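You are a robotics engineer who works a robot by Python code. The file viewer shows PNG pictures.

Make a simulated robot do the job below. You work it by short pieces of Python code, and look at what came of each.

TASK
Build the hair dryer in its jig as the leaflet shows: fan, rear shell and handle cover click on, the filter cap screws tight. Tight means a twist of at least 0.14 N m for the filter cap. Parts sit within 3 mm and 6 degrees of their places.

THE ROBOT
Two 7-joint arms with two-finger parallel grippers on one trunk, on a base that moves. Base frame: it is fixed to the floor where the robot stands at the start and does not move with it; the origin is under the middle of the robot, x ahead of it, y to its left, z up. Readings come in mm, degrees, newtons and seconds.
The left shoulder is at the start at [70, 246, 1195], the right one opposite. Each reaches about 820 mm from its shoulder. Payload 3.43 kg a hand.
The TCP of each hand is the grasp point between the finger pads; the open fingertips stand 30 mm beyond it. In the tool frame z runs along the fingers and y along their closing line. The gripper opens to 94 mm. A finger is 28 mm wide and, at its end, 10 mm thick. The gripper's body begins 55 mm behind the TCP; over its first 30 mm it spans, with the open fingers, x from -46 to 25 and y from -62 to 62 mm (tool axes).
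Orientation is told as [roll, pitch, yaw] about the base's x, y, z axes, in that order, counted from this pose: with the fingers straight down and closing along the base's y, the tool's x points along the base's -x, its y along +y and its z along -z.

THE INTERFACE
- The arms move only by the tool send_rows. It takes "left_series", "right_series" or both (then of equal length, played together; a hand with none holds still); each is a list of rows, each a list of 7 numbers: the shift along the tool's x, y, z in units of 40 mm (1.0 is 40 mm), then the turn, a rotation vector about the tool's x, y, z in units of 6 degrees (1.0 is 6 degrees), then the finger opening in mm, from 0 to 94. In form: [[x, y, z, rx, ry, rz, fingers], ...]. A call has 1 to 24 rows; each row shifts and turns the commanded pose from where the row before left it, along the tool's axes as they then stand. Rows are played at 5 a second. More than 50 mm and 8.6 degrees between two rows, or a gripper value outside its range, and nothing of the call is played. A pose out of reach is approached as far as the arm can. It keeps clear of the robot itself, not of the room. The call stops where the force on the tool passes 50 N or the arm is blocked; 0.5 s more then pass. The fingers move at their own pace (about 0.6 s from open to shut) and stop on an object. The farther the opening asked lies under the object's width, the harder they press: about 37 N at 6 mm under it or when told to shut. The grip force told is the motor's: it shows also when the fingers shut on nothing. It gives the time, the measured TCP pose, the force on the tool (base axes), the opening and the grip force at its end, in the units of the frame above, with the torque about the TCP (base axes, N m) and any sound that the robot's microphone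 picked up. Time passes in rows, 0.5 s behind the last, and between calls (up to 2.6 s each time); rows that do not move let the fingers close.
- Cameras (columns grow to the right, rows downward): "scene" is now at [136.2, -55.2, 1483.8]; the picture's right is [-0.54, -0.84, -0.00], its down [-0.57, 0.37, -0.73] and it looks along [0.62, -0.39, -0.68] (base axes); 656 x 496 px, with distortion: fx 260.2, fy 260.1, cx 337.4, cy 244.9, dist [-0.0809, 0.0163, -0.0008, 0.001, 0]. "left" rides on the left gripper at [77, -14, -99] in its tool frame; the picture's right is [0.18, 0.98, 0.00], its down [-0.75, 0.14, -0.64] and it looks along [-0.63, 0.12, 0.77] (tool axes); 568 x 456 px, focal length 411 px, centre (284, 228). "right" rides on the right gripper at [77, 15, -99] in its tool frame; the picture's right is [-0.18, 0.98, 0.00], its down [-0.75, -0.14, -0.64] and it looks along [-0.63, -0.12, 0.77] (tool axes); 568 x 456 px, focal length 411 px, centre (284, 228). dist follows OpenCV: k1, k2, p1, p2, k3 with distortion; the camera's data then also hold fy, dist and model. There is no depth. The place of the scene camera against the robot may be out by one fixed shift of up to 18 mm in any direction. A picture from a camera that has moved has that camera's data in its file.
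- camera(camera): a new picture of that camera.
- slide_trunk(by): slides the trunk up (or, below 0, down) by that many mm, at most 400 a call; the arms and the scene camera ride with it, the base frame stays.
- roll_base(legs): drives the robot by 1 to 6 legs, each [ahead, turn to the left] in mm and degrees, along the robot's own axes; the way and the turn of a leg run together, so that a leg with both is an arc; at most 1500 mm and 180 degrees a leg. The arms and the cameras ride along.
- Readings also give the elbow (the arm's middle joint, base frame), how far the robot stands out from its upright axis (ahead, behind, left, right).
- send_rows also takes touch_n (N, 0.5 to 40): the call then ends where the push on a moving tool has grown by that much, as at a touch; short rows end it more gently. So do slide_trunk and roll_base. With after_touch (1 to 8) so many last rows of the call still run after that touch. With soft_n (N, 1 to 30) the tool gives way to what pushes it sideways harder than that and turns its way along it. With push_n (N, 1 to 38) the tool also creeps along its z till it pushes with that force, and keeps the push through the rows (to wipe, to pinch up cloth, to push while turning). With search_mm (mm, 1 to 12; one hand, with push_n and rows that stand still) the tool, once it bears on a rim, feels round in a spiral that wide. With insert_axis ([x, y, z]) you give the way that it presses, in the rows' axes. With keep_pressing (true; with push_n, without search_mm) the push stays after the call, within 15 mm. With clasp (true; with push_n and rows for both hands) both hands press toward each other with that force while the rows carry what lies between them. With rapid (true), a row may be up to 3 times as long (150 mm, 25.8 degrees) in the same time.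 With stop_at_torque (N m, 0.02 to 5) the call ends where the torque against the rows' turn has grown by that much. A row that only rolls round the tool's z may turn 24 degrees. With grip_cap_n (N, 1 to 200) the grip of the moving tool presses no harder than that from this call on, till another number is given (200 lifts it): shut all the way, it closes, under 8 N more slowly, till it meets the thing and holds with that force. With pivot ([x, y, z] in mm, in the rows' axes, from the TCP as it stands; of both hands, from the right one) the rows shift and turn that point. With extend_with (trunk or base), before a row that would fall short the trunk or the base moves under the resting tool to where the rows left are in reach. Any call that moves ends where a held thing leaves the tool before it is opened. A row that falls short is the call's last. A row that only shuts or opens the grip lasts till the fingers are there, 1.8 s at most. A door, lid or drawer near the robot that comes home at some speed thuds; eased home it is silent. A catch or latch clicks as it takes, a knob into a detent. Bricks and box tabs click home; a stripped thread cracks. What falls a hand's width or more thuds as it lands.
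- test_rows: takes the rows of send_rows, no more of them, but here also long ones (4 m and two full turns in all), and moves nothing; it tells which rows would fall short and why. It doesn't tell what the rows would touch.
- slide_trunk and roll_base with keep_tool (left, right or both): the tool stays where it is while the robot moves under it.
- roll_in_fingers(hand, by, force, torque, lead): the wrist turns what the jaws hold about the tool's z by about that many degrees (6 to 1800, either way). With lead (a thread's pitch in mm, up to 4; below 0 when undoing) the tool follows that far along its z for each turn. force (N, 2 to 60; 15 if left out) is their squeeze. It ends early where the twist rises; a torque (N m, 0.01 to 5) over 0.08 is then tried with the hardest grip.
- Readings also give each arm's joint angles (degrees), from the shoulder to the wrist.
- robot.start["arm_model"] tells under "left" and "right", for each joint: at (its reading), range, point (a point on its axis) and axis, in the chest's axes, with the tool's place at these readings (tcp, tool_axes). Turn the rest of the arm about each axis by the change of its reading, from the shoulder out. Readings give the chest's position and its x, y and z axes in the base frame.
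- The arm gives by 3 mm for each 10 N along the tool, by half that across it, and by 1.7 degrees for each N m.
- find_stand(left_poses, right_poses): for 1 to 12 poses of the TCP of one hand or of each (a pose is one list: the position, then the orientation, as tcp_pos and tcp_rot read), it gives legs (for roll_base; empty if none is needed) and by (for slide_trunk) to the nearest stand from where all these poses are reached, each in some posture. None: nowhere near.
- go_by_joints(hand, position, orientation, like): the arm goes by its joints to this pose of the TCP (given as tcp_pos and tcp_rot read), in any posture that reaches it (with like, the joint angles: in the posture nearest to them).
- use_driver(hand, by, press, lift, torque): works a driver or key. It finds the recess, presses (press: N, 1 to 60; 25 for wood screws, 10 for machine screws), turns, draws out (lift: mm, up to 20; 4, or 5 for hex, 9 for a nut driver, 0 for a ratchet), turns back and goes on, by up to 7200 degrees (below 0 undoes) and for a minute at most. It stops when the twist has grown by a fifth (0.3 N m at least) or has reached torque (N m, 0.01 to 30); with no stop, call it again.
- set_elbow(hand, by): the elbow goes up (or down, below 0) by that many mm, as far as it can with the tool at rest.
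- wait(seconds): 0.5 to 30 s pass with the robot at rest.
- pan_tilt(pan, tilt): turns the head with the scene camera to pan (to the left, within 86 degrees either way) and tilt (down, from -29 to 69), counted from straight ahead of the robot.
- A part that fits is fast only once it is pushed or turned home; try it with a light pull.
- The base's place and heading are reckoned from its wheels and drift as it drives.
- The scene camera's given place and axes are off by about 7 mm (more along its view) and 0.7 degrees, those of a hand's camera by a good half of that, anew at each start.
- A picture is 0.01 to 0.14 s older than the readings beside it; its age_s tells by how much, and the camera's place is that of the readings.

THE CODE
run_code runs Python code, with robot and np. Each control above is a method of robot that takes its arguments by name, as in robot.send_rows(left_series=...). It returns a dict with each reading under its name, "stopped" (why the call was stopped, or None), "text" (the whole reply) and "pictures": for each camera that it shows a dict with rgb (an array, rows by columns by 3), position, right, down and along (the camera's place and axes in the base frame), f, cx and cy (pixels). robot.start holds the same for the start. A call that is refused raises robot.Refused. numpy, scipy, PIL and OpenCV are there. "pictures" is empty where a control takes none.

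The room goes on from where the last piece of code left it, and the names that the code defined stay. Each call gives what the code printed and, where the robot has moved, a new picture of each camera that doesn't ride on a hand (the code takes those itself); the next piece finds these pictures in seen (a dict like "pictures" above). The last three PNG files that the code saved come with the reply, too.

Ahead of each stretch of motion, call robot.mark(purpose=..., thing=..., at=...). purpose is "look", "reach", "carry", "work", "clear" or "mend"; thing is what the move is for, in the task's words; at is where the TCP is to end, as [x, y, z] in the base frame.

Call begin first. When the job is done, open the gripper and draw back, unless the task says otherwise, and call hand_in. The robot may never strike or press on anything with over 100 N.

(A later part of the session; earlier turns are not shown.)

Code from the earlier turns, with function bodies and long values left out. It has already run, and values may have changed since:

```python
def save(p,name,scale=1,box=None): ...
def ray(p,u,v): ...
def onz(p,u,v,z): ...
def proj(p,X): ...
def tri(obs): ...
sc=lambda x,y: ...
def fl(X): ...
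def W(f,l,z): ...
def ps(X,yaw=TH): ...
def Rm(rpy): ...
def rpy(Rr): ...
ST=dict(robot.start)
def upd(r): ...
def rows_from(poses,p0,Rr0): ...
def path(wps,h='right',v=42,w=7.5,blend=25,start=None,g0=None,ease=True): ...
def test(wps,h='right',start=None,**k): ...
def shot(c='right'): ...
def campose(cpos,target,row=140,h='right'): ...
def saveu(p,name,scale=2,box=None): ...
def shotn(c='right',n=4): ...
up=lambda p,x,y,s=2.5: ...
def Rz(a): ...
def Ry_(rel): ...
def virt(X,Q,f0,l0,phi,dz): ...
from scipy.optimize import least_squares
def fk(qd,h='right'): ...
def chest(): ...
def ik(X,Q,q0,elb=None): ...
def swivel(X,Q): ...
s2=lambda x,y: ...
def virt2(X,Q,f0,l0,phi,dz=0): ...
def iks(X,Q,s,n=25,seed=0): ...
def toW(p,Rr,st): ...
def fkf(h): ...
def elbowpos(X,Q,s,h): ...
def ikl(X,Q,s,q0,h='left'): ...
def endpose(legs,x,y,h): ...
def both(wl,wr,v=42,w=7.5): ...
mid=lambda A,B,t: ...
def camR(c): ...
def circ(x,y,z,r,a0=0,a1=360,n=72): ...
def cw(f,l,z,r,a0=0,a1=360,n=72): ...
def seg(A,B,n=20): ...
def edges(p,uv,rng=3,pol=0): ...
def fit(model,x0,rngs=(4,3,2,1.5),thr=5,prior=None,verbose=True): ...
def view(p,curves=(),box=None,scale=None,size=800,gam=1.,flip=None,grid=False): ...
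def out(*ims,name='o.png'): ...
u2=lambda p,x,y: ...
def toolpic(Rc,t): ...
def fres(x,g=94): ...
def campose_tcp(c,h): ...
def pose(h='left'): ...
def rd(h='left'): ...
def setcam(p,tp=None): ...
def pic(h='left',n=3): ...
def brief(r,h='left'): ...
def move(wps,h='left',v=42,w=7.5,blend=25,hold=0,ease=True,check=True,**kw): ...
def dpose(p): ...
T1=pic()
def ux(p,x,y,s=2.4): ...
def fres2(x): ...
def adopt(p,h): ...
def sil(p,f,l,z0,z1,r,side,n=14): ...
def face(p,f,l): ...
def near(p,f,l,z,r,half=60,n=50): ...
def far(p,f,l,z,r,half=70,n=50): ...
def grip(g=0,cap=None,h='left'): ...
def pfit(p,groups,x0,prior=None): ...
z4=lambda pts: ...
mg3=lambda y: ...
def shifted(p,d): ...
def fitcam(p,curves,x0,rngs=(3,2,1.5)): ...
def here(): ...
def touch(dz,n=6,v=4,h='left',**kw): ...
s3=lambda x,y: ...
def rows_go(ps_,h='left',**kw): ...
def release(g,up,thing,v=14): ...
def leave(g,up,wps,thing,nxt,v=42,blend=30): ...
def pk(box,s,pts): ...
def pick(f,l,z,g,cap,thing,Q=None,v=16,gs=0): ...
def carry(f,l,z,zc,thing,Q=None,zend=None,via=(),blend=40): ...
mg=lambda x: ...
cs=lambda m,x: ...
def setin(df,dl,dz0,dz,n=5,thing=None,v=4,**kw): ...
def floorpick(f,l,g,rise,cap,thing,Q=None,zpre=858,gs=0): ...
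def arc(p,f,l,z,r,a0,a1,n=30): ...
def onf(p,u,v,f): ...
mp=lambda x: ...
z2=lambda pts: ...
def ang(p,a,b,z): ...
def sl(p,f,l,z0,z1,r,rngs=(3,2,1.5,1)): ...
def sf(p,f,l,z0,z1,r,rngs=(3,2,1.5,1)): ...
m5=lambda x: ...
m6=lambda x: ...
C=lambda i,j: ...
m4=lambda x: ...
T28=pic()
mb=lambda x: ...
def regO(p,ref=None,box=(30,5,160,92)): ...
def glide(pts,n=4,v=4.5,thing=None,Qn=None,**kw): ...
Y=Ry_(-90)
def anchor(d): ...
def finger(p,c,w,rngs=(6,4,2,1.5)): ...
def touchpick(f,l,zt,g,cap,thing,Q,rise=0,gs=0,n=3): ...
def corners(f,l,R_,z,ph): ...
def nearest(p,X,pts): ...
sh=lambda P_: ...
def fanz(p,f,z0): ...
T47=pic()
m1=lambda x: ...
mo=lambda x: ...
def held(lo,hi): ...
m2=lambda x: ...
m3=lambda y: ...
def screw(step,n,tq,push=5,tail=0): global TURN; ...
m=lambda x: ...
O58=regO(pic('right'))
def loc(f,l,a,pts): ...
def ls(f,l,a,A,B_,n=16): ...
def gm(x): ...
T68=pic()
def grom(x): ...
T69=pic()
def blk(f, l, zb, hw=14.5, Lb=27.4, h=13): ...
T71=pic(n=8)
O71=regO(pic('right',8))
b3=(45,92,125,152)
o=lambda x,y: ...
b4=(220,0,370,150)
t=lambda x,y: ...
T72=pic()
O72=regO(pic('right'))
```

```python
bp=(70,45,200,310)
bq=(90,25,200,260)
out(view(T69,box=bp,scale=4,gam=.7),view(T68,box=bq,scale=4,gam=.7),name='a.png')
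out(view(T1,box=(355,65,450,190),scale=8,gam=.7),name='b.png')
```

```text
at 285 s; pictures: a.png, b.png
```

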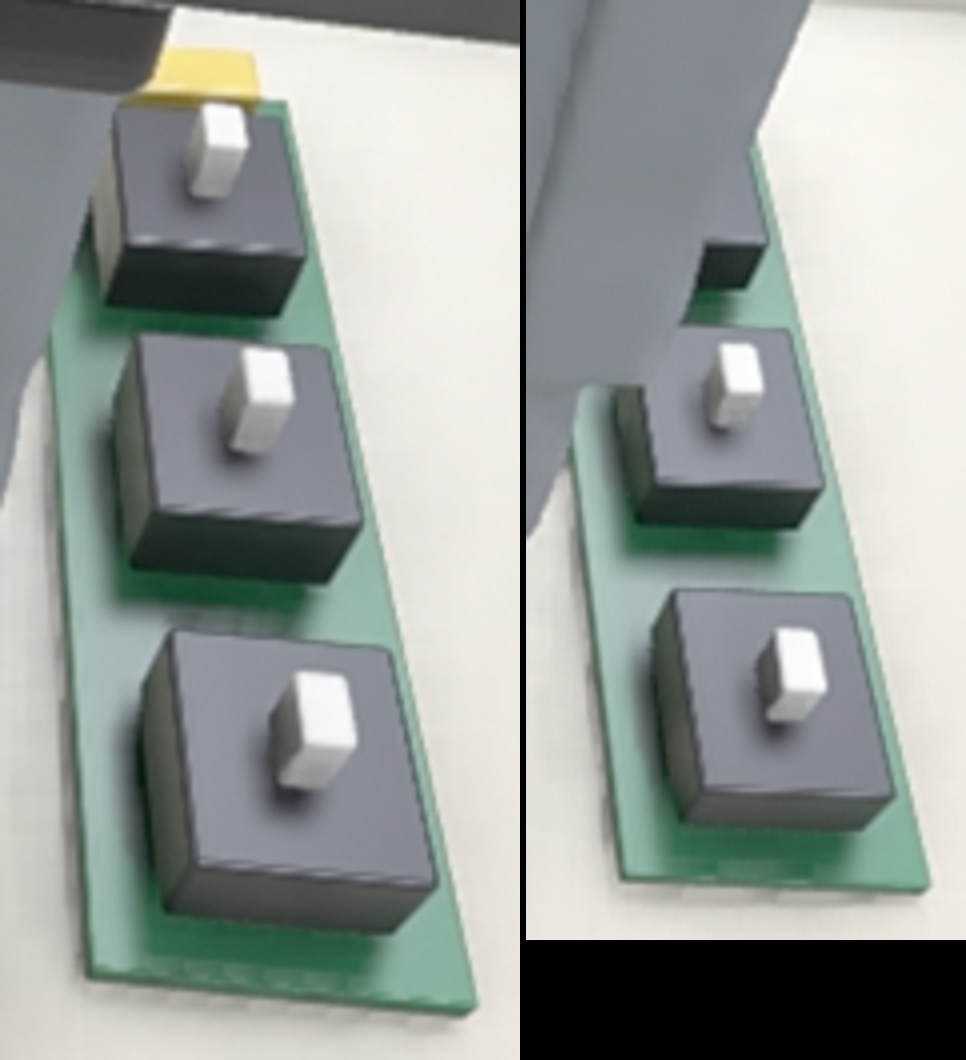

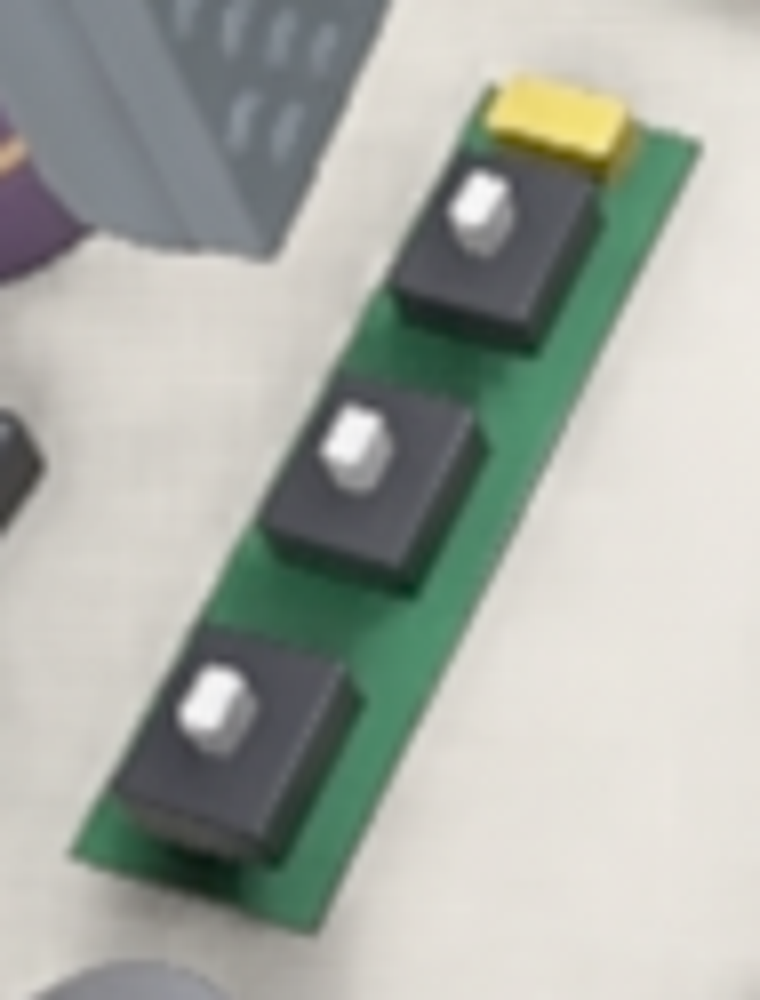

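```python
def pcbpts(x):
    f,l,a,p,hw,L1,L2,zb,sw,sl_,zs,tw,tl,zt=x;D={}
    D['bNL']=(-L1,hw,zb);D['bNR']=(-L1,-hw,zb);D['bFR']=(L2,-hw,zb);D['bFL']=(L2,hw,zb)
    for i,s in enumerate((-p,0,p),1):
        for nm,(ds,du) in dict(FL=(1,1),FR=(1,-1),NR=(-1,-1),NL=(-1,1)).items():
            D[f's{i}{nm}']=(s+ds*sl_,du*sw,zs);D[f'u{i}{nm}']=(s+ds*sl_,du*sw,zb)
            D[f't{i}{nm}']=(s+ds*tl,du*tw,zt);D[f'v{i}{nm}']=(s+ds*tl,du*tw,zs)
    return {k:loc(f,l,a,[v])[0] for k,v in D.items()}
A69=dict(bNL=(87,972),bNR=(478,1005),bFR=(287,100),s1FL=(173,630),s1FR=(390,650),s1NR=(438,885),s1NL=(197,865),u1NL=(165,912),u1NR=(395,932),s2FL=(139,335),s2FR=(328,347),s2NR=(362,522),s2NL=(157,512),u2NL=(132,567),u2NR=(328,583),s3FL=(117,110),s3FR=(280,117),s3NR=(305,252),s3NL=(129,242),u3NL=(104,303),u3NR=(280,316),t1FL=(295,673),t1FR=(345,674),t1NR=(357,746),t1NL=(304,744),v1NL=(279,785),v1NR=(325,788),t2FL=(243,349),t2FR=(286,350),t2NR=(294,402),t2NL=(250,400),v2NL=(233,450),v2NR=(272,452),t3FL=(203,104),t3FR=(241,105),t3NR=(248,147),t3NL=(208,145),v3NL=(193,195),v3NR=(228,197))
A68=dict(bNL=(620,877),bNR=(931,885),s1FL=(675,590),s1FR=(850,594),s1NR=(893,796),s1NL=(705,790),u1NL=(682,822),u1NR=(860,830),s2FR=(788,328),s2NR=(823,487),s2NL=(657,483),u2NL=(638,523),u2NR=(797,528),t1FL=(775,629),t1FR=(815,629),t1NR=(826,688),t1NL=(785,688),v1NL=(769,718),v1NR=(806,720),t2FL=(719,344),t2FR=(755,344),t2NR=(763,391),t2NL=(726,391),v2NL=(714,424),v2NR=(746,426))
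obs=[(T69,k,pk(bp,4,[v])[0]) for k,v in A69.items()]+[(T68,k,pk(bq,4,[(v[0]-526,v[1])])[0]) for k,v in A68.items()]
def res(x):
    D=pcbpts(x);return np.concatenate([proj(p,D[k][None])[0]-uv for p,k,uv in obs]+[[(x[7]-822)*3]])
so=least_squares(res,[929,-135,-94.7,31,14,44,55,822,9,9,832,2,2.5,841.5],loss='soft_l1',f_scale=.5);xp=so.x
print(dict(zip('f l a p hw L1 L2 zb sw sl zs tw tl zt'.split(),np.round(xp,2))),np.sqrt(np.mean(so.fun**2)))
```

```text
{'f': np.float64(928.54), 'l': np.float64(-135.26), 'a': np.float64(-94.62), 'p': np.float64(31.84), 'hw': np.float64(14.52), 'L1': np.float64(46.73), 'L2': np.float64(55.89), 'zb': np.float64(821.87), 'sw': np.float64(8.73), 'sl': np.float64(9.83), 'zs': np.float64(831.72), 'tw': np.float64(1.84), 'tl': np.float64(2.91), 'zt': np.float64(838.94)} 0.5556552348433279
at 285 s; pictures: none, as the robot has not moved
```

```python
Qp=Ry_(xp[2])
r=leave(26,45,[(W(720,-505,1058),Y,22),(W(760,-265,1058),Y,16),(W(xp[0],xp[1],935),Qp,13),(W(xp[0],xp[1],884),Qp,13)],'cord grommet','circuit board',blend=40)
T73=pic(n=5);O73=regO(pic('right',8))
def pcbc(x):
    D=pcbpts(x);S=lambda a,b,n=10:seg(D[a],D[b],n)
    return [np.concatenate([S('bNL','bNR'),S('bNL','bFL',30),S('bNR','bFR',30),S('bFL','bFR')])]+[np.concatenate([S(f'{k}{i}{a}',f'{k}{i}{b}',n) for i in (1,2,3) for a,b in (('FL','FR'),('FR','NR'),('NR','NL'),('NL','FL'))]) for k,n in (('s',8),('t',3))]
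out(view(T73,pcbc(xp),box=(190,0,390,230),scale=4.2,gam=.7),view(O73,box=(30,90,260,170),scale=4.4,gam=.6))
```

```text
t 286.0 stop: None | read [ 719.74 -535.54  957.2 ] cmd [ 720.4 -537.1  953.1] rot [  0.1  -0.3 -89.6] F [-0.59 -0.49  0.5 ] T [0.01, 0.01, -0.05] w 26.0 gf 0.0
t 290.1 stop: None | read [ 925.22 -131.75  887.6 ] cmd [ 928.54 -135.26  884.  ] rot [  0.   -0.2 -94.1] F [-0.09 -0.76 -0.2 ] T [-0.02, 0.02, 0.05] w 14.0 gf 0.0
 reg [-0.31 -0.1 ] 0.983
at 290 s; pictures: scene, o.png
```

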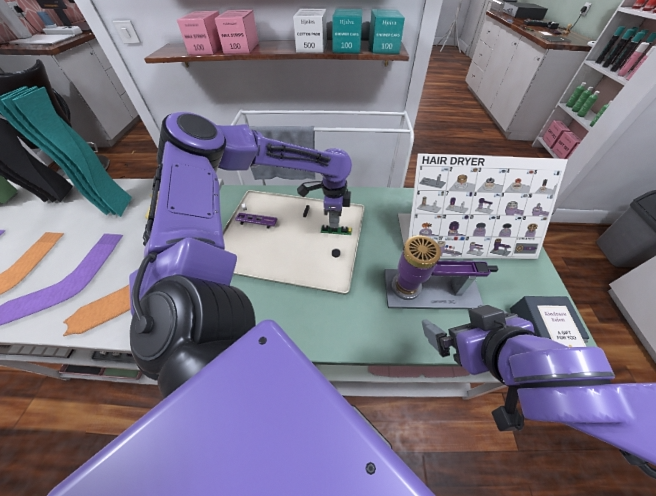

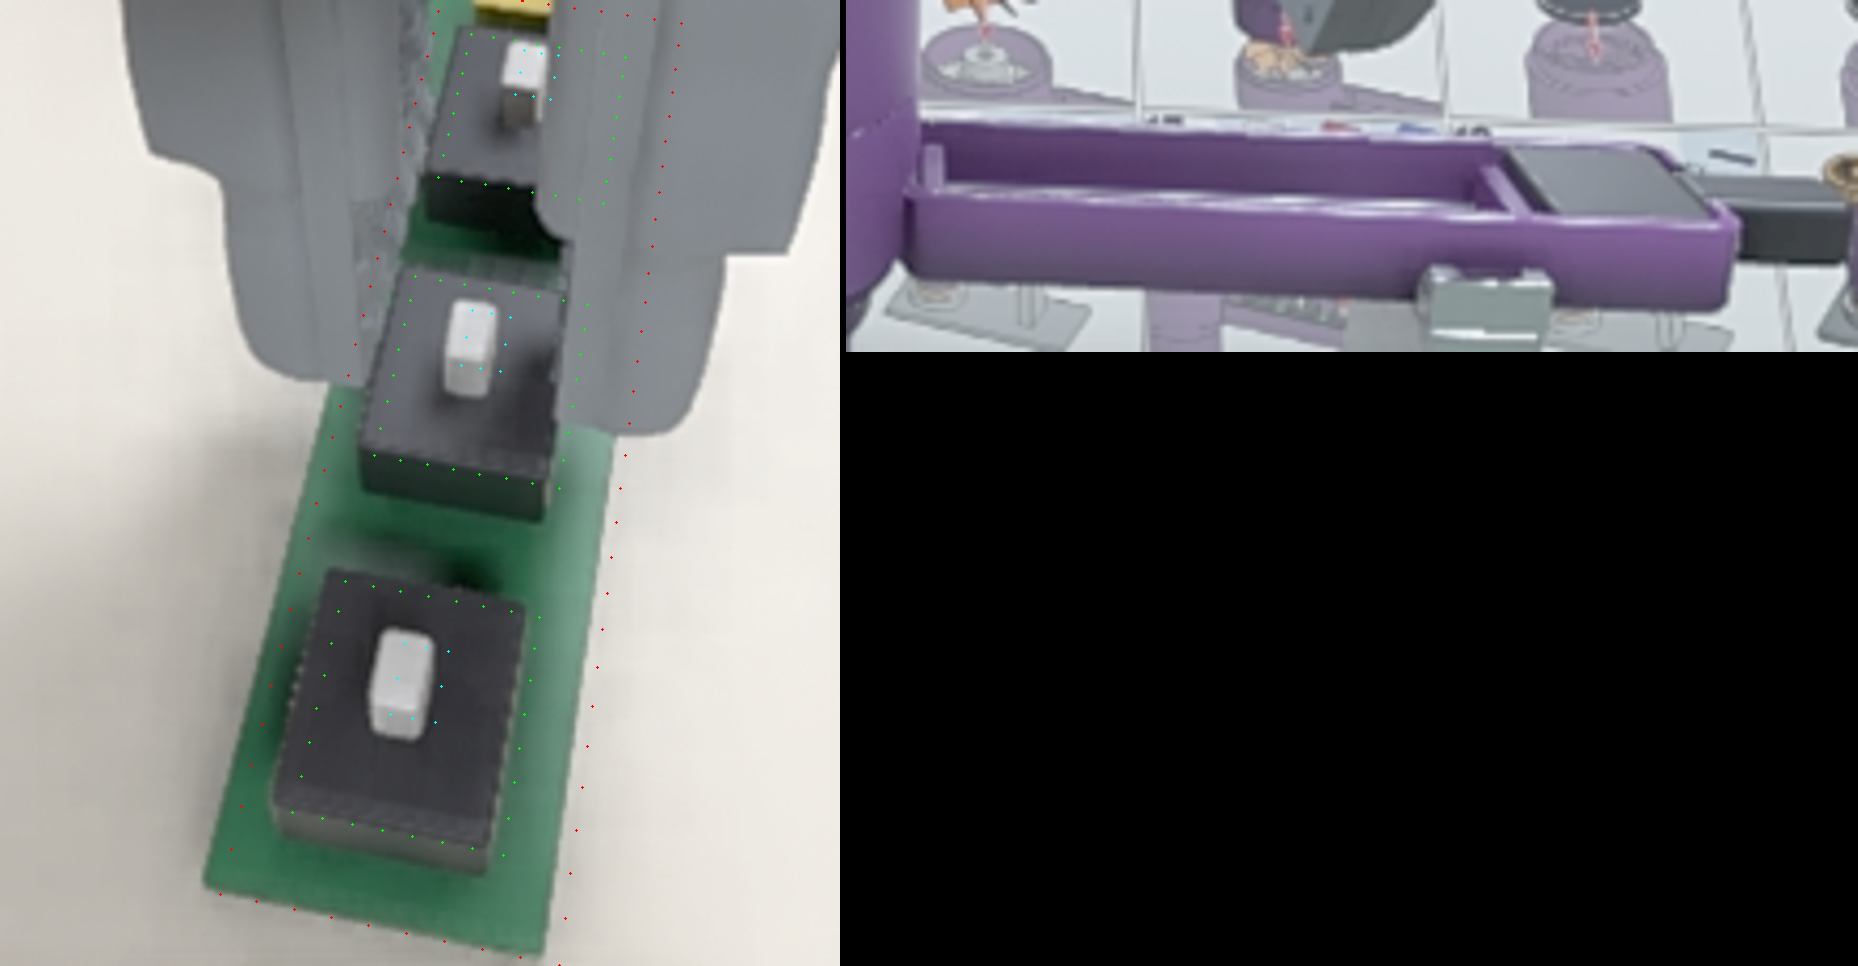

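```python
br=(190,0,390,230)
A73=dict(bNL=(202,881),bNR=(544,953),s1FL=(328,567),s1FR=(526,603),s1NR=(490,840),s1NL=(273,799),u1NL=(278,835),u1NR=(486,877),s2FL=(402,267),s2FR=(570,292),s2NR=(547,476),s2NL=(359,445),u2NL=(362,491),u2NR=(544,521),s3FL=(457,27),s3NL=(424,170),u3NL=(428,220),t1FL=(384,627),t1FR=(435,635),t1NR=(423,709),t1NL=(369,700),v1NL=(371,735),v1NR=(421,742),t2FL=(455,298),t2FR=(497,304),t2NR=(489,363),t2NL=(445,356),v2NL=(446,391),v2NR=(488,398),t3FL=(508,40),t3NL=(502,82),v3NL=(504,122))
obs2=[(T73,k,pk(br,4.2,[v])[0]) for k,v in A73.items()]
def res(y):
    x=y[:14];D=pcbpts(x);x2=x.copy();x2[:3]+=y[14:17];x2[[7,10,13]]+=y[17];D2=pcbpts(x2)
    return np.concatenate([proj(p,D[k][None])[0]-uv for p,k,uv in obs]+[proj(p,D2[k][None])[0]-uv for p,k,uv in obs2]+[[(x[7]-822)*3]])
so=least_squares(res,list(xp)+[0,0,0,0],loss='soft_l1',f_scale=.5);y=so.x
print(dict(zip('f l a p hw L1 L2 zb sw sl zs tw tl zt df dl da dz'.split(),np.round(y,2).tolist())),np.sqrt(np.mean(so.fun**2)))
xq=y[:14].copy();xq[:3]+=y[14:17];xq[[7,10,13]]+=y[17]
def pcbe(p,x):
    D=pcbpts(x);l=lambda a,b,t0,t1,n:seg(D[a]+(D[b]-D[a])*t0,D[a]+(D[b]-D[a])*t1,n)
    return [(p,l('bNL','bFL',.02,.48,30)),(p,l('bNR','bFR',.02,.46,30))]
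m=lambda z:pcbe(T73,np.r_[z[0],xq[1],z[1],xq[3],z[2],xq[5:]])
zz=fit(m,[xq[0],xq[2],xq[4]],rngs=(3,2,1.5))
out(view(T73,pcbc(xq),box=br,scale=4.2,gam=.7))
```

```text
{'f': 928.57, 'l': -135.21, 'a': -94.59, 'p': 31.78, 'hw': 14.6, 'L1': 46.64, 'L2': 55.93, 'zb': 821.88, 'sw': 8.78, 'sl': 9.85, 'zs': 831.78, 'tw': 1.91, 'tl': 2.94, 'zt': 839.03, 'df': 1.41, 'dl': -0.5, 'da': -0.01, 'dz': 1.07} 0.5601640637337857
fit [929.86 -94.8   14.71] n 59 med|e| 0.13
at 290 s; pictures: o.png
```

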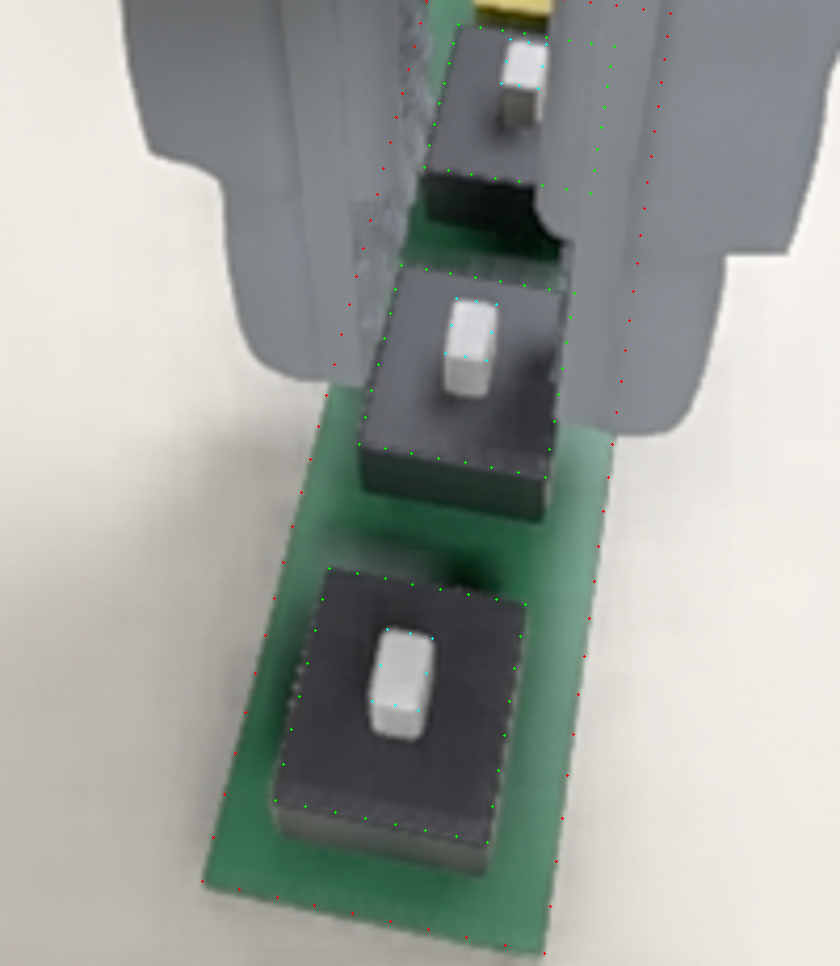

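```python
xq[0]=929.92;xq[2]=-94.68;Qp=Ry_(xq[2])
r=pick(xq[0],xq[1],863.2,13,25,'circuit board',Q=Qp,v=12)
T74=pic(n=5);out(view(T74,pcbc(xq),box=(190,0,390,230),scale=4.2,gam=.7))
```

```text
t 291.0 stop: None | read [ 927.52 -132.11  866.8 ] cmd [ 929.92 -135.71  863.2 ] rot [  0.   -0.2 -94.1] F [ 0.21 -0.36  0.2 ] T [0.05, 0.03, 0.02] w 14.1 gf 0.3
t 292.1 stop: None | read [ 927.13 -132.22  866.8 ] cmd [ 929.92 -135.71  863.2 ] rot [  0.   -0.2 -94.1] F [0.9  0.48 2.8 ] T [-0.01, 0.02, 0.01] w 3.1 gf 23.0
at 292 s; pictures: scene, o.png
```

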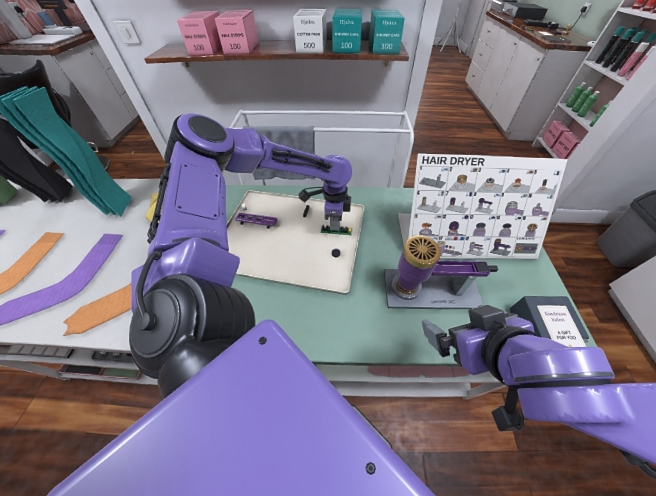

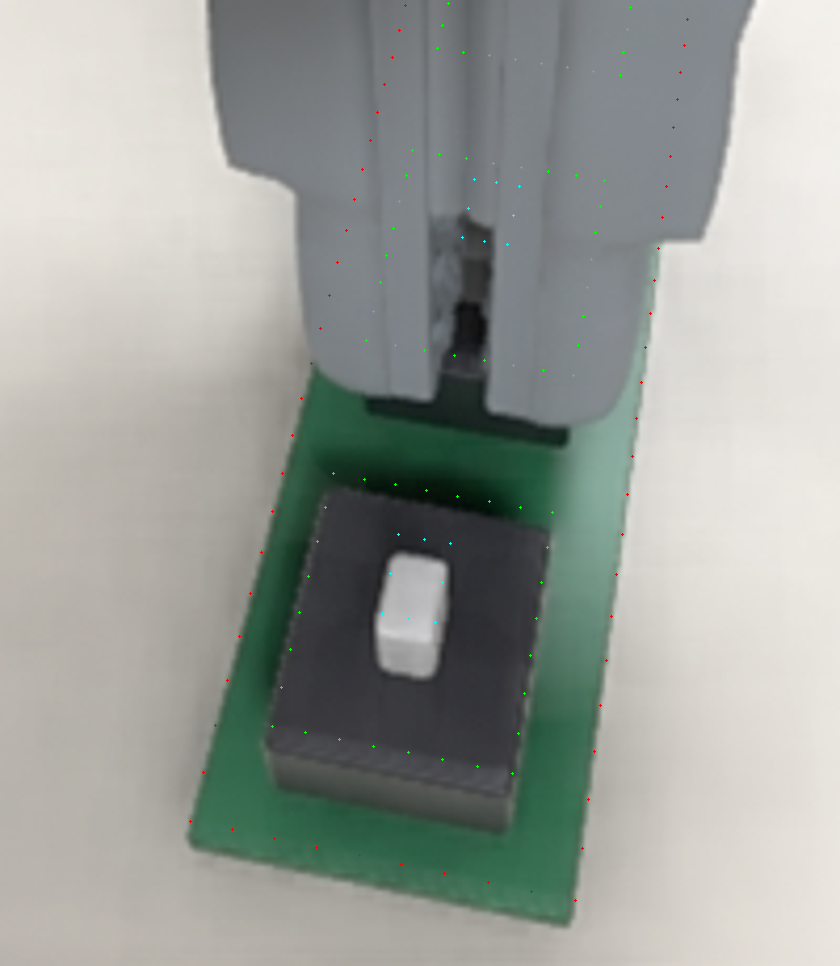

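```python
c=here()
robot.mark(purpose='carry',thing='circuit board',at=W(720.3,-435,984).tolist())
r=move([(W(c[0],c[1],940),Qp,0),(W(765,-240,1065),Y,0),(W(720.3,-446,1068),Y,0),(W(720.3,-437,1010),Y,0),(W(720.3,-435,984),Y,0)],v=36,blend=30)
T75=pic(n=6);O75=regO(pic('right',8))
b5=(60,90,260,190)
out(view(T75,scale=1.6),view(O75,box=b5,scale=5,gam=.6))
```

```text
t 296.3 stop: None | read [ 718.03 -432.58  987.4 ] cmd [ 720.3 -435.   984. ] rot [  0.2  -0.3 -89.7] F [-0.06  0.19  0.  ] T [-0.05, 0.01, 0.0] w 3.1 gf 23.3
 reg [-0.02  0.08] 0.987
at 296 s; pictures: scene, o.png
```

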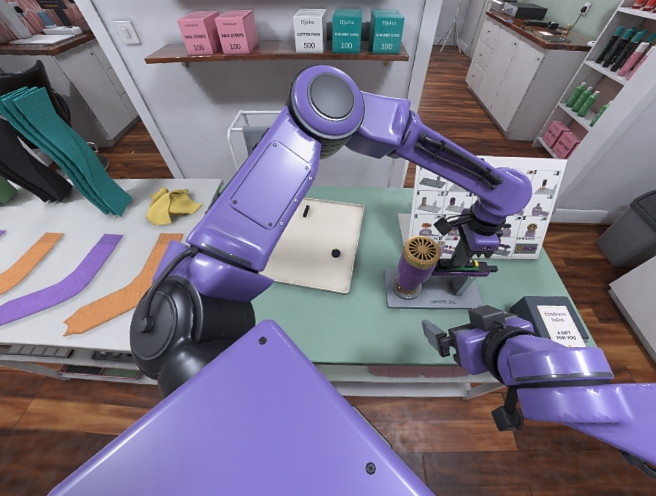

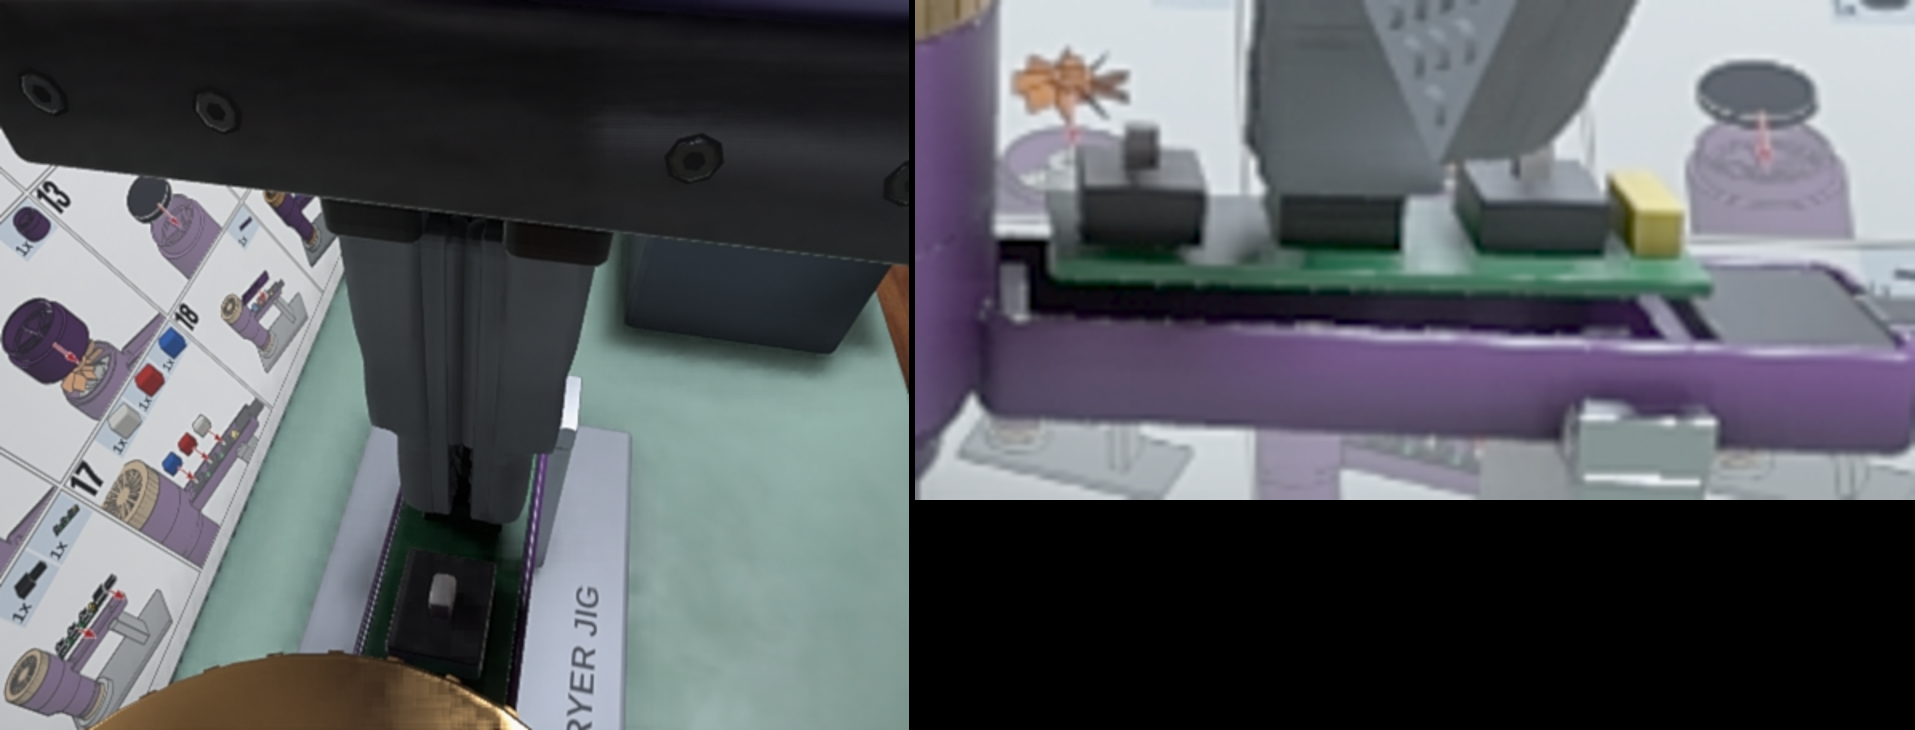

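```python
b6=(215,5,365,185);b7=(200,110,260,160);b8=(85,105,145,155)
out(view(T75,box=b6,scale=6,gam=.45),name='a.png')
out(view(O75,box=b7,scale=14,gam=.55),view(O75,box=b8,scale=14,gam=.55),name='b.png')
out(view(O73,box=b7,scale=14,gam=.55),view(O73,box=b8,scale=14,gam=.55),name='c.png')
```

```text
at 296 s; pictures: a.png, b.png, c.png
```

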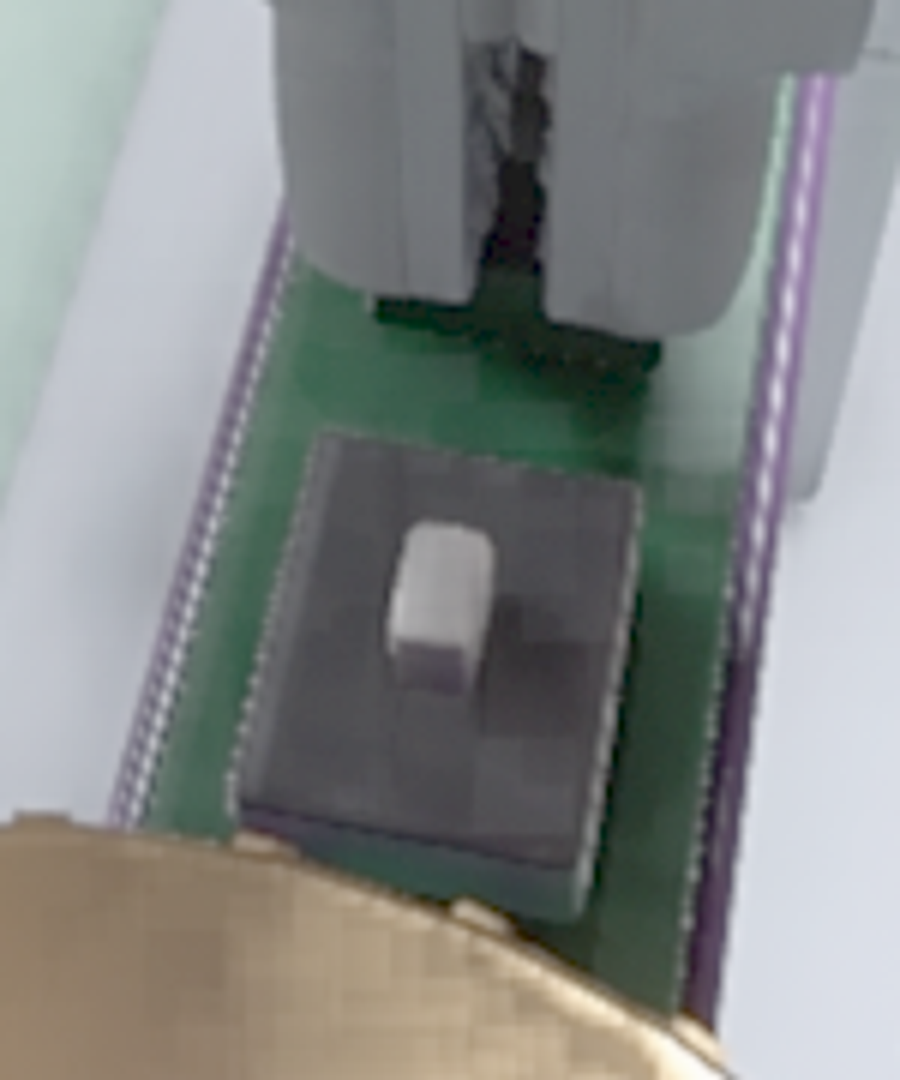

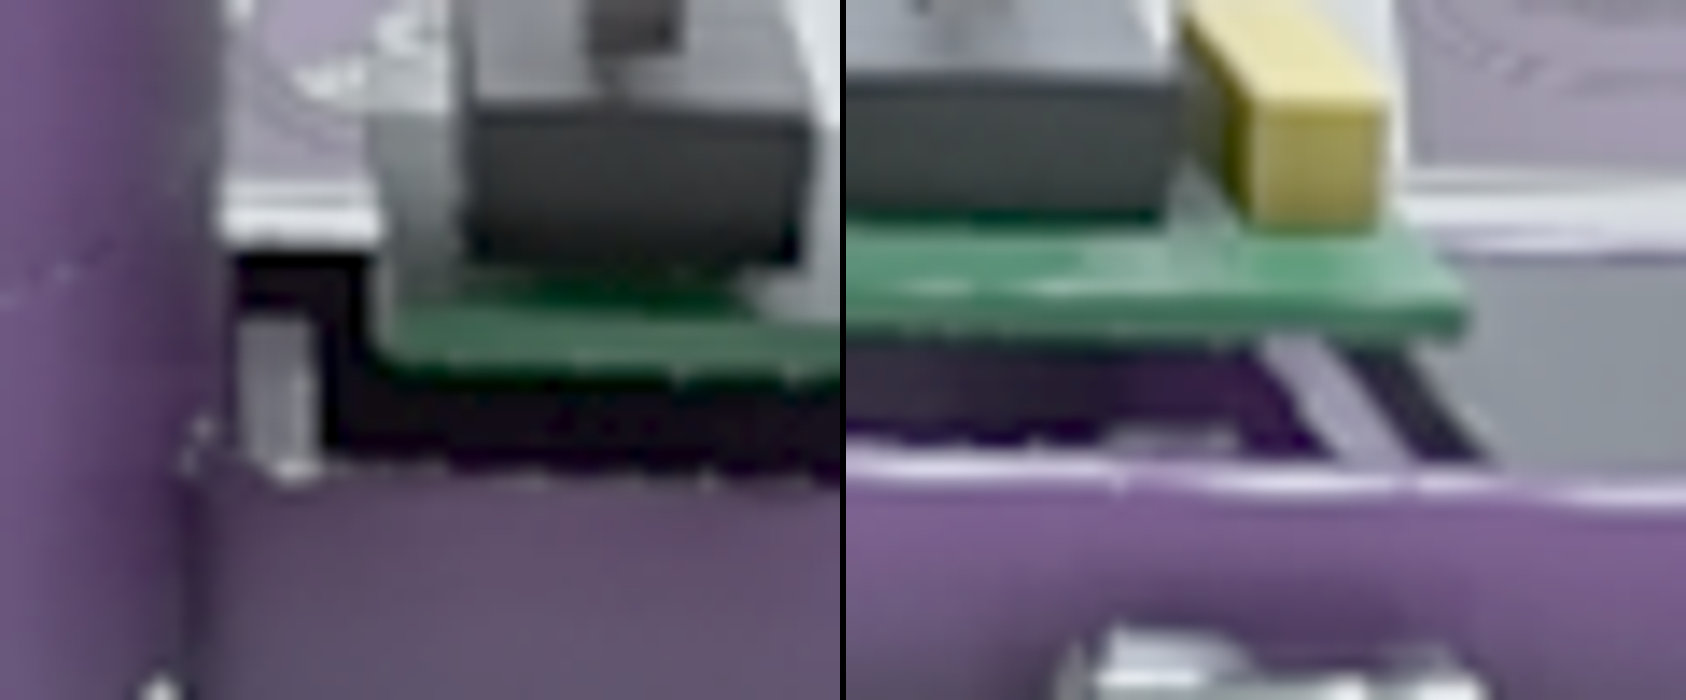

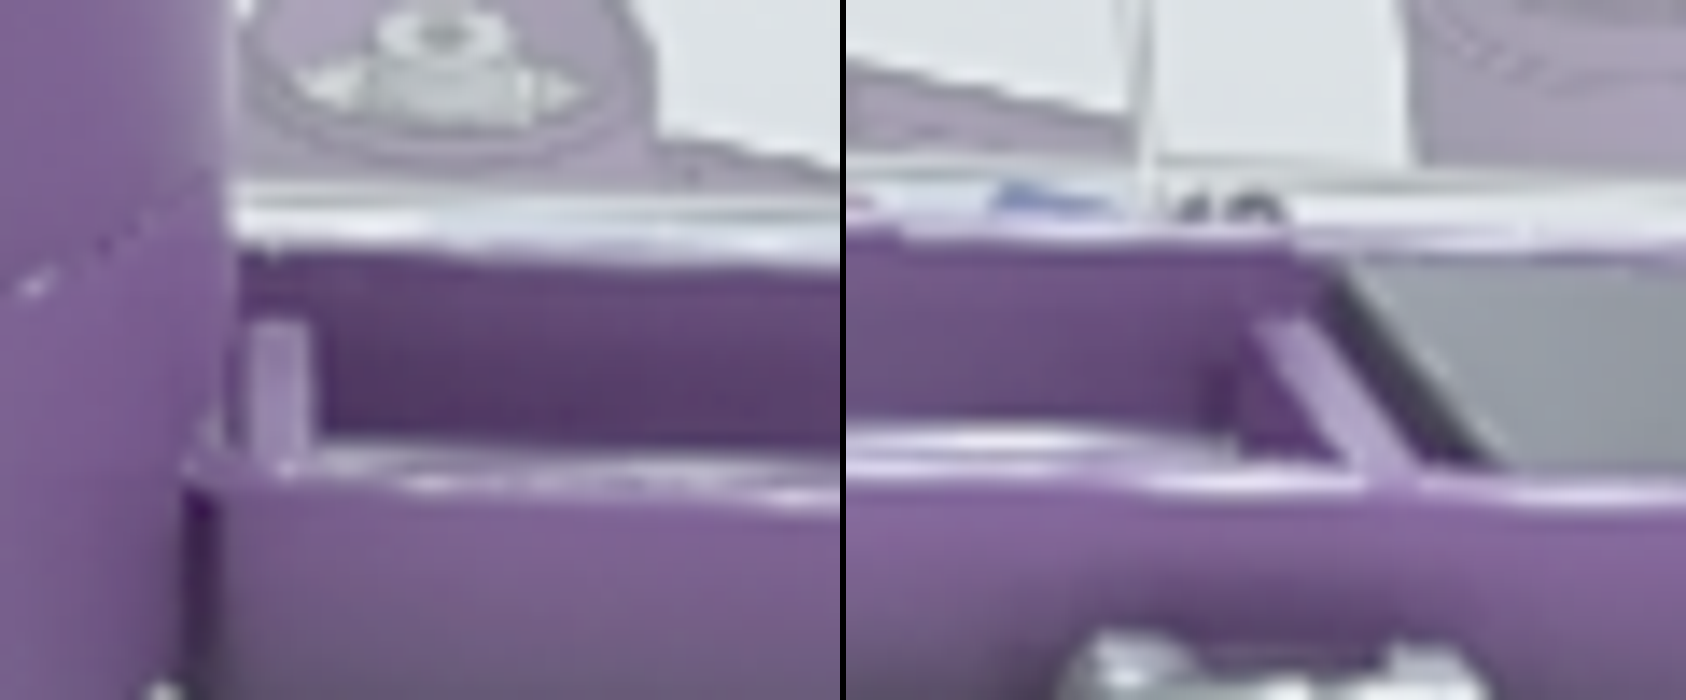

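```python
o7=lambda x,y:pk(b7,14,[(x,y)])[0];o8=lambda x,y:pk(b8,14,[(x-846,y)])[0]
print('board near end',onf(O75,*o7(383,350),705.7),onf(O75,*o7(366,115),734.9), 'far end',onf(O75,*o8(1469,300),705.7),onf(O75,*o8(1467,338),705.7),onf(O75,*o7(800,380),705.7),onf(O75,*o7(420,372),705.7))
print('rib1',onf(O73,*o7(310,322),735.3),fl(onz(O73,*o7(315,450),929.3)),fl(onz(O75,*o7(318,450),929.3)),onf(O75,*o7(312,322),735.3))
print('rib2',onf(O73,*o8(1252,322),735.3),onf(O73,*o8(1237,440),735.3),fl(onz(O73,*o8(1345,455),929.3)),fl(onz(O75,*o8(1335,450),929.3)))
# board pose in the hand, by the near switch and the side edges
A75=dict(s1FL=(315,428),s1FR=(643,484),s1NR=(592,868),s1NL=(229,808),u1NR=(583,922),t1FL=(412,519),t1FR=(497,530),t1NR=(480,645),t1NL=(386,632),v1NL=(392,685),v1NR=(474,698),u2NL=(374,318),u2NR=(661,366))
def res(y):
    x=xq.copy();x[:3]=y[:3];x[[7,10,13]]+=y[3];D=pcbpts(x)
    return np.concatenate([proj(T75,D[k][None])[0]-pk(b6,6,[v])[0] for k,v in A75.items()])
so=least_squares(res,[720,-434,-90,121],loss='soft_l1',f_scale=.5);print(so.x,np.round(so.fun,1))
dz=984-863.2;zb=xq[7]+dz
mb=lambda z:[(T75,ls(z[0],-434,z[1],(-34,z[2],zb),(-8,z[2],zb),30)),(T75,ls(z[0],-434,z[1],(-40,-z[2],zb),(8,-z[2],zb),40))]
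zb_=fit(mb,[720.3,-90,14.65],rngs=(2,1.5,1))
mr=lambda z:[(T75,ls(z[0],-434,z[1],(-30,z[2],932.5),(0,z[2],932.5),30)),(T75,ls(z[0],-434,z[1],(-38,-z[2],932.5),(14,-z[2],932.5),40))]
zr_=fit(mr,[720.3,-90,18],rngs=(2,1.5,1))
out(view(T75,cs(mb,zb_)+cs(mr,zr_),box=b6,scale=6,gam=.45))
```

```text
board near end [ 705.7  -390.61  941.71] [ 734.9  -390.85  943.8 ] far end [ 705.7  -492.15  943.98] [ 705.7  -492.24  941.72] [ 705.7  -414.01  940.69] [ 705.7  -392.73  940.44]
rib1 [ 735.3  -387.49  930.  ] [ 718.89 -387.27  929.3 ] [ 718.59 -387.68  929.3 ] [ 735.3  -387.87  929.85]
rib2 [ 735.3  -490.77  928.9 ] [ 735.3  -490.51  921.13] [ 716.79 -490.16  929.3 ] [ 717.08 -489.92  929.3 ]
[ 720.26 -432.61  -89.24  123.64] [-0.7  0.   0.2  0.4  0.7 -0.1 -0.7  0.8  0.2 -0.3 -0.9  0.2  0.7 -0.1  1.3 -0.6 -1.4 -0.4 -1.1 -0.3  0.2 -0.3  0.5  1.2  0.1  1.5]
fit [720.32 -89.7   14.8 ] n 52 med|e| 0.24
fit [720.53 -90.74  18.19] n 70 med|e| 0.10
at 296 s; pictures: o.png
```

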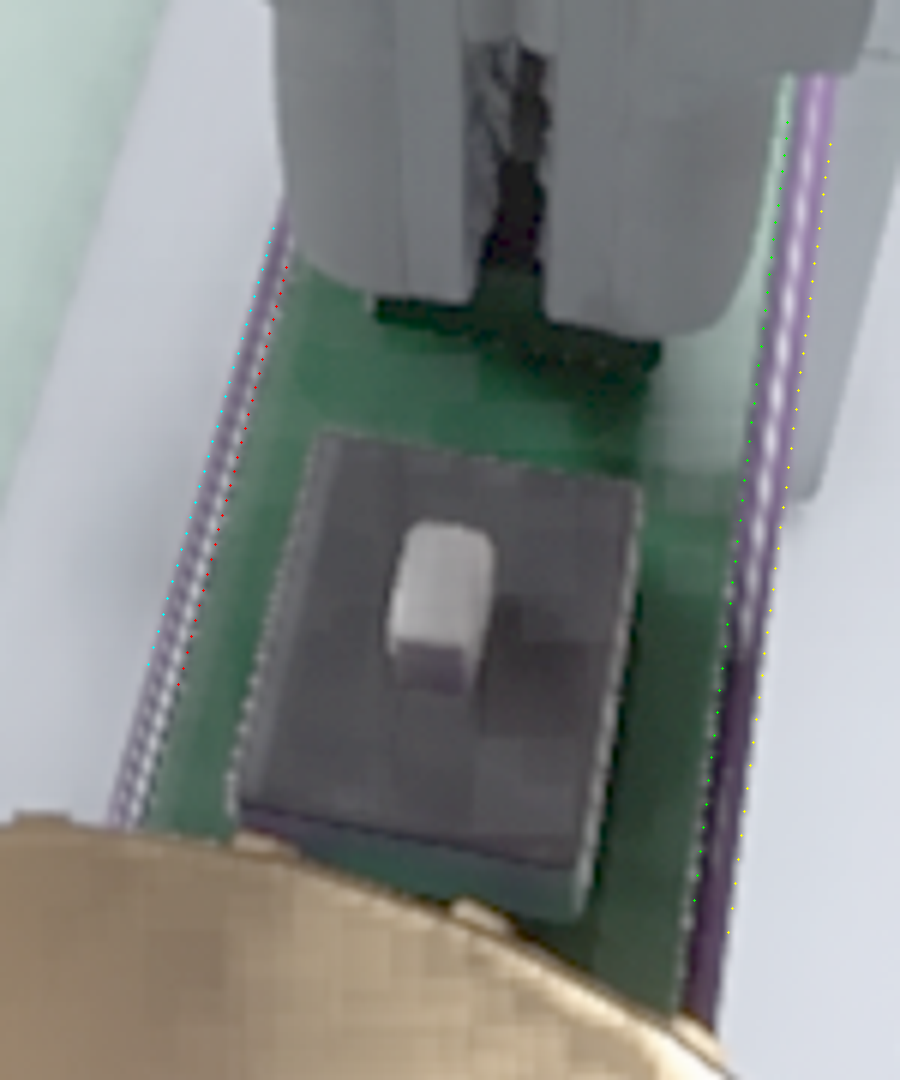

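```python
z74=xq[7]
m74=lambda z:[(T74,ls(z[0],xq[1],z[1],(-46,z[2],z74),(-8,z[2],z74),50)),(T74,ls(z[0],xq[1],z[1],(-46,-z[2],z74),(6,-z[2],z74),60))]
a74=fit(m74,[xq[0],xq[2],14.65],rngs=(2,1.5,1));print('in hand: df',a74[0]-xq[0],'dyaw',a74[1]-xq[2])
for zr in (930,932.5,934):
    mr=lambda z:[(T75,ls(z[0],-434,z[1],(-38,z[2],zr),(1,z[2],zr),50)),(T75,ls(z[0],-434,z[1],(-42,-z[2],zr),(18,-z[2],zr),60))]
    fit(mr,[720.3,-90,18],rngs=(2,1.5,1))
m72=lambda z:[(T72,ls(z[0],-500,z[1],(-4,z[2],932.5),(14,z[2],932.5),40)),(T72,ls(z[0],-500,z[1],(-14,-z[2],932.5),(14,-z[2],932.5),60))]
a72=fit(m72,[720.3,-90,18],rngs=(2,1.5,1))
# free slopes of each edge in T75
for sg,(s0,s1) in ((1,(-38,1)),(-1,(-42,18))):
    fit(lambda z:[(T75,ls(z[0],-434,z[1],(s0,sg*18.1,932.5),(s1,sg*18.1,932.5),50))],[720.4,-90.5],rngs=(2,1.5,1))
    fit(lambda z:[(T74,ls(z[0],xq[1],z[1],(-46,sg*14.65,z74),(-8 if sg>0 else 6,sg*14.65,z74),50))],[xq[0],xq[2]],rngs=(2,1.5,1))
out(view(T74,cs(m74,a74),box=b6,scale=5,gam=.7),view(T72,cs(m72,a72),box=b6,scale=5,gam=.7))
```

```text
fit [929.67 -95.01  14.59] n 110 med|e| 0.10
in hand: df -0.2490494548044353 dyaw -0.3346153290357847
fit [719.78 -90.71  17.54] n 108 med|e| 0.10
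fit [720.53 -90.73  18.19] n 110 med|e| 0.09
fit [720.41 -90.74  18.01] n 110 med|e| 0.09
fit [720.42 -90.55  18.28] n 100 med|e| 0.08
fit [720.62 -90.74] n 50 med|e| 0.07
fit [929.64 -94.96] n 50 med|e| 0.08
fit [720.45 -90.73] n 50 med|e| 0.09
fit [929.72 -95.03] n 50 med|e| 0.15
at 296 s; pictures: o.png
```

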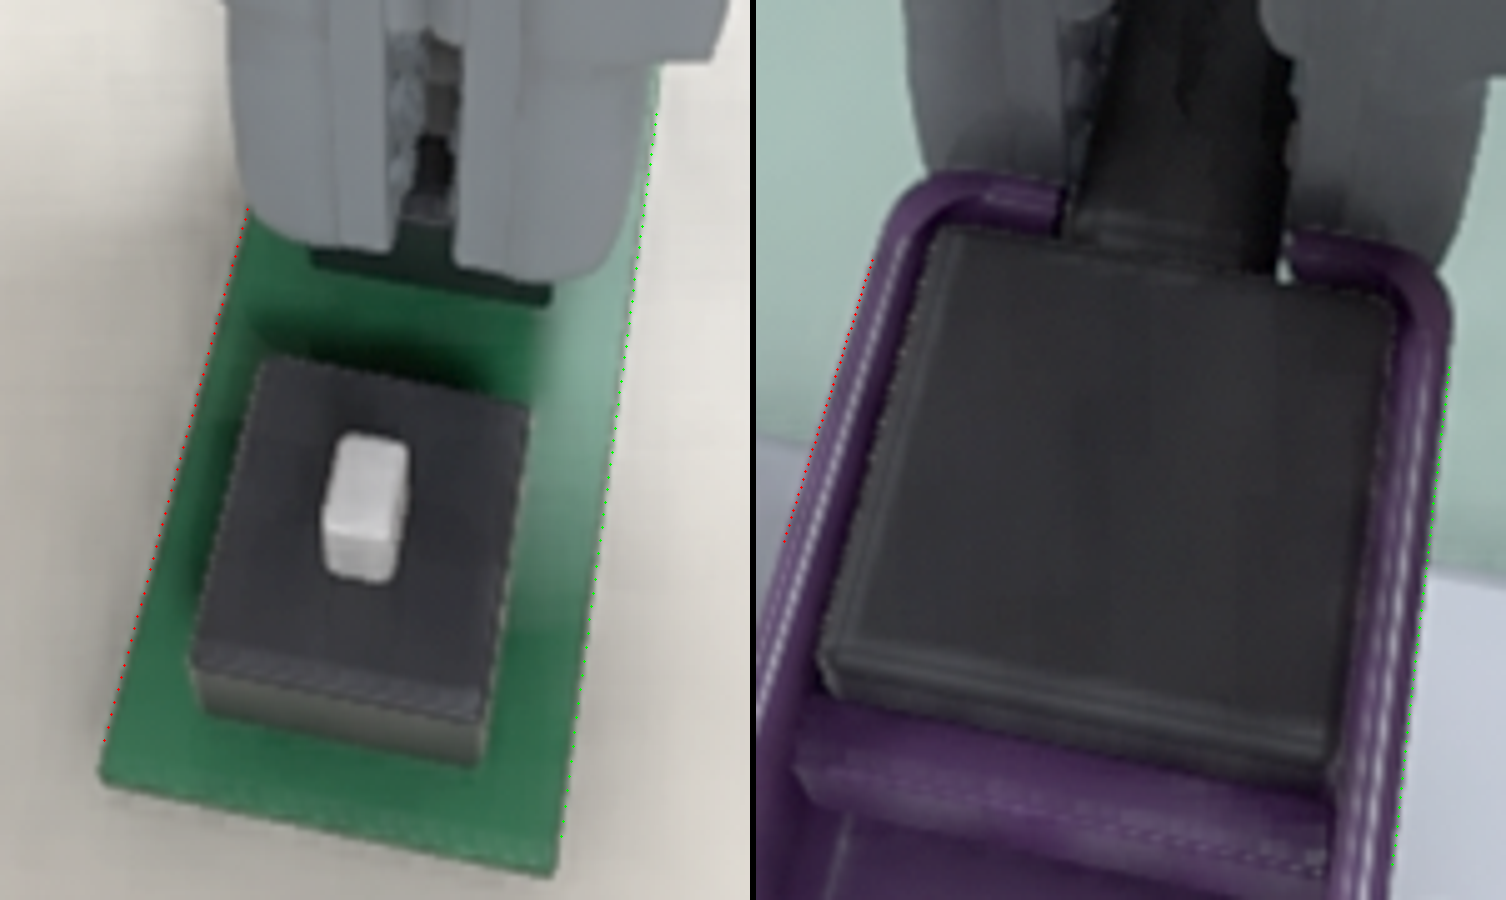

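```python
Yh=Ry_(-90.7)
r=glide([(0.35,2.5,-3.5),(0.35,2.5,-25.5)],n=3,v=3,thing='circuit board',Qn=Yh)
T76=pic(n=5);O76=regO(pic('right',6))
out(view(T76,box=b6,scale=4,gam=.45),view(O76,box=b5,scale=6,gam=.6))
```

```text
t 298.4 stop: stopped in row 8 (left hand): the force on the tool changed by as much as was asked; the commanded pose now lies on the row's line, as far along as the tool got | read [ 719.63 -430.23  975.5 ] cmd [ 722.13 -434.23  971.2 ] rot [  0.2  -0.4 -90.2] F [ 0.51 -0.68 -0.7 ] T [-0.02, 0.05, -0.03] w 3.1 gf 22.9
   > stopped in row 8 (left hand): the force on the tool changed by as much as was asked; the commanded pose now lies on the row's line, as far along as the tool got
 at [ 720.65 -432.5   971.2 ]
 reg [0.02 0.35] 0.974
at 298 s; pictures: scene, o.png
```

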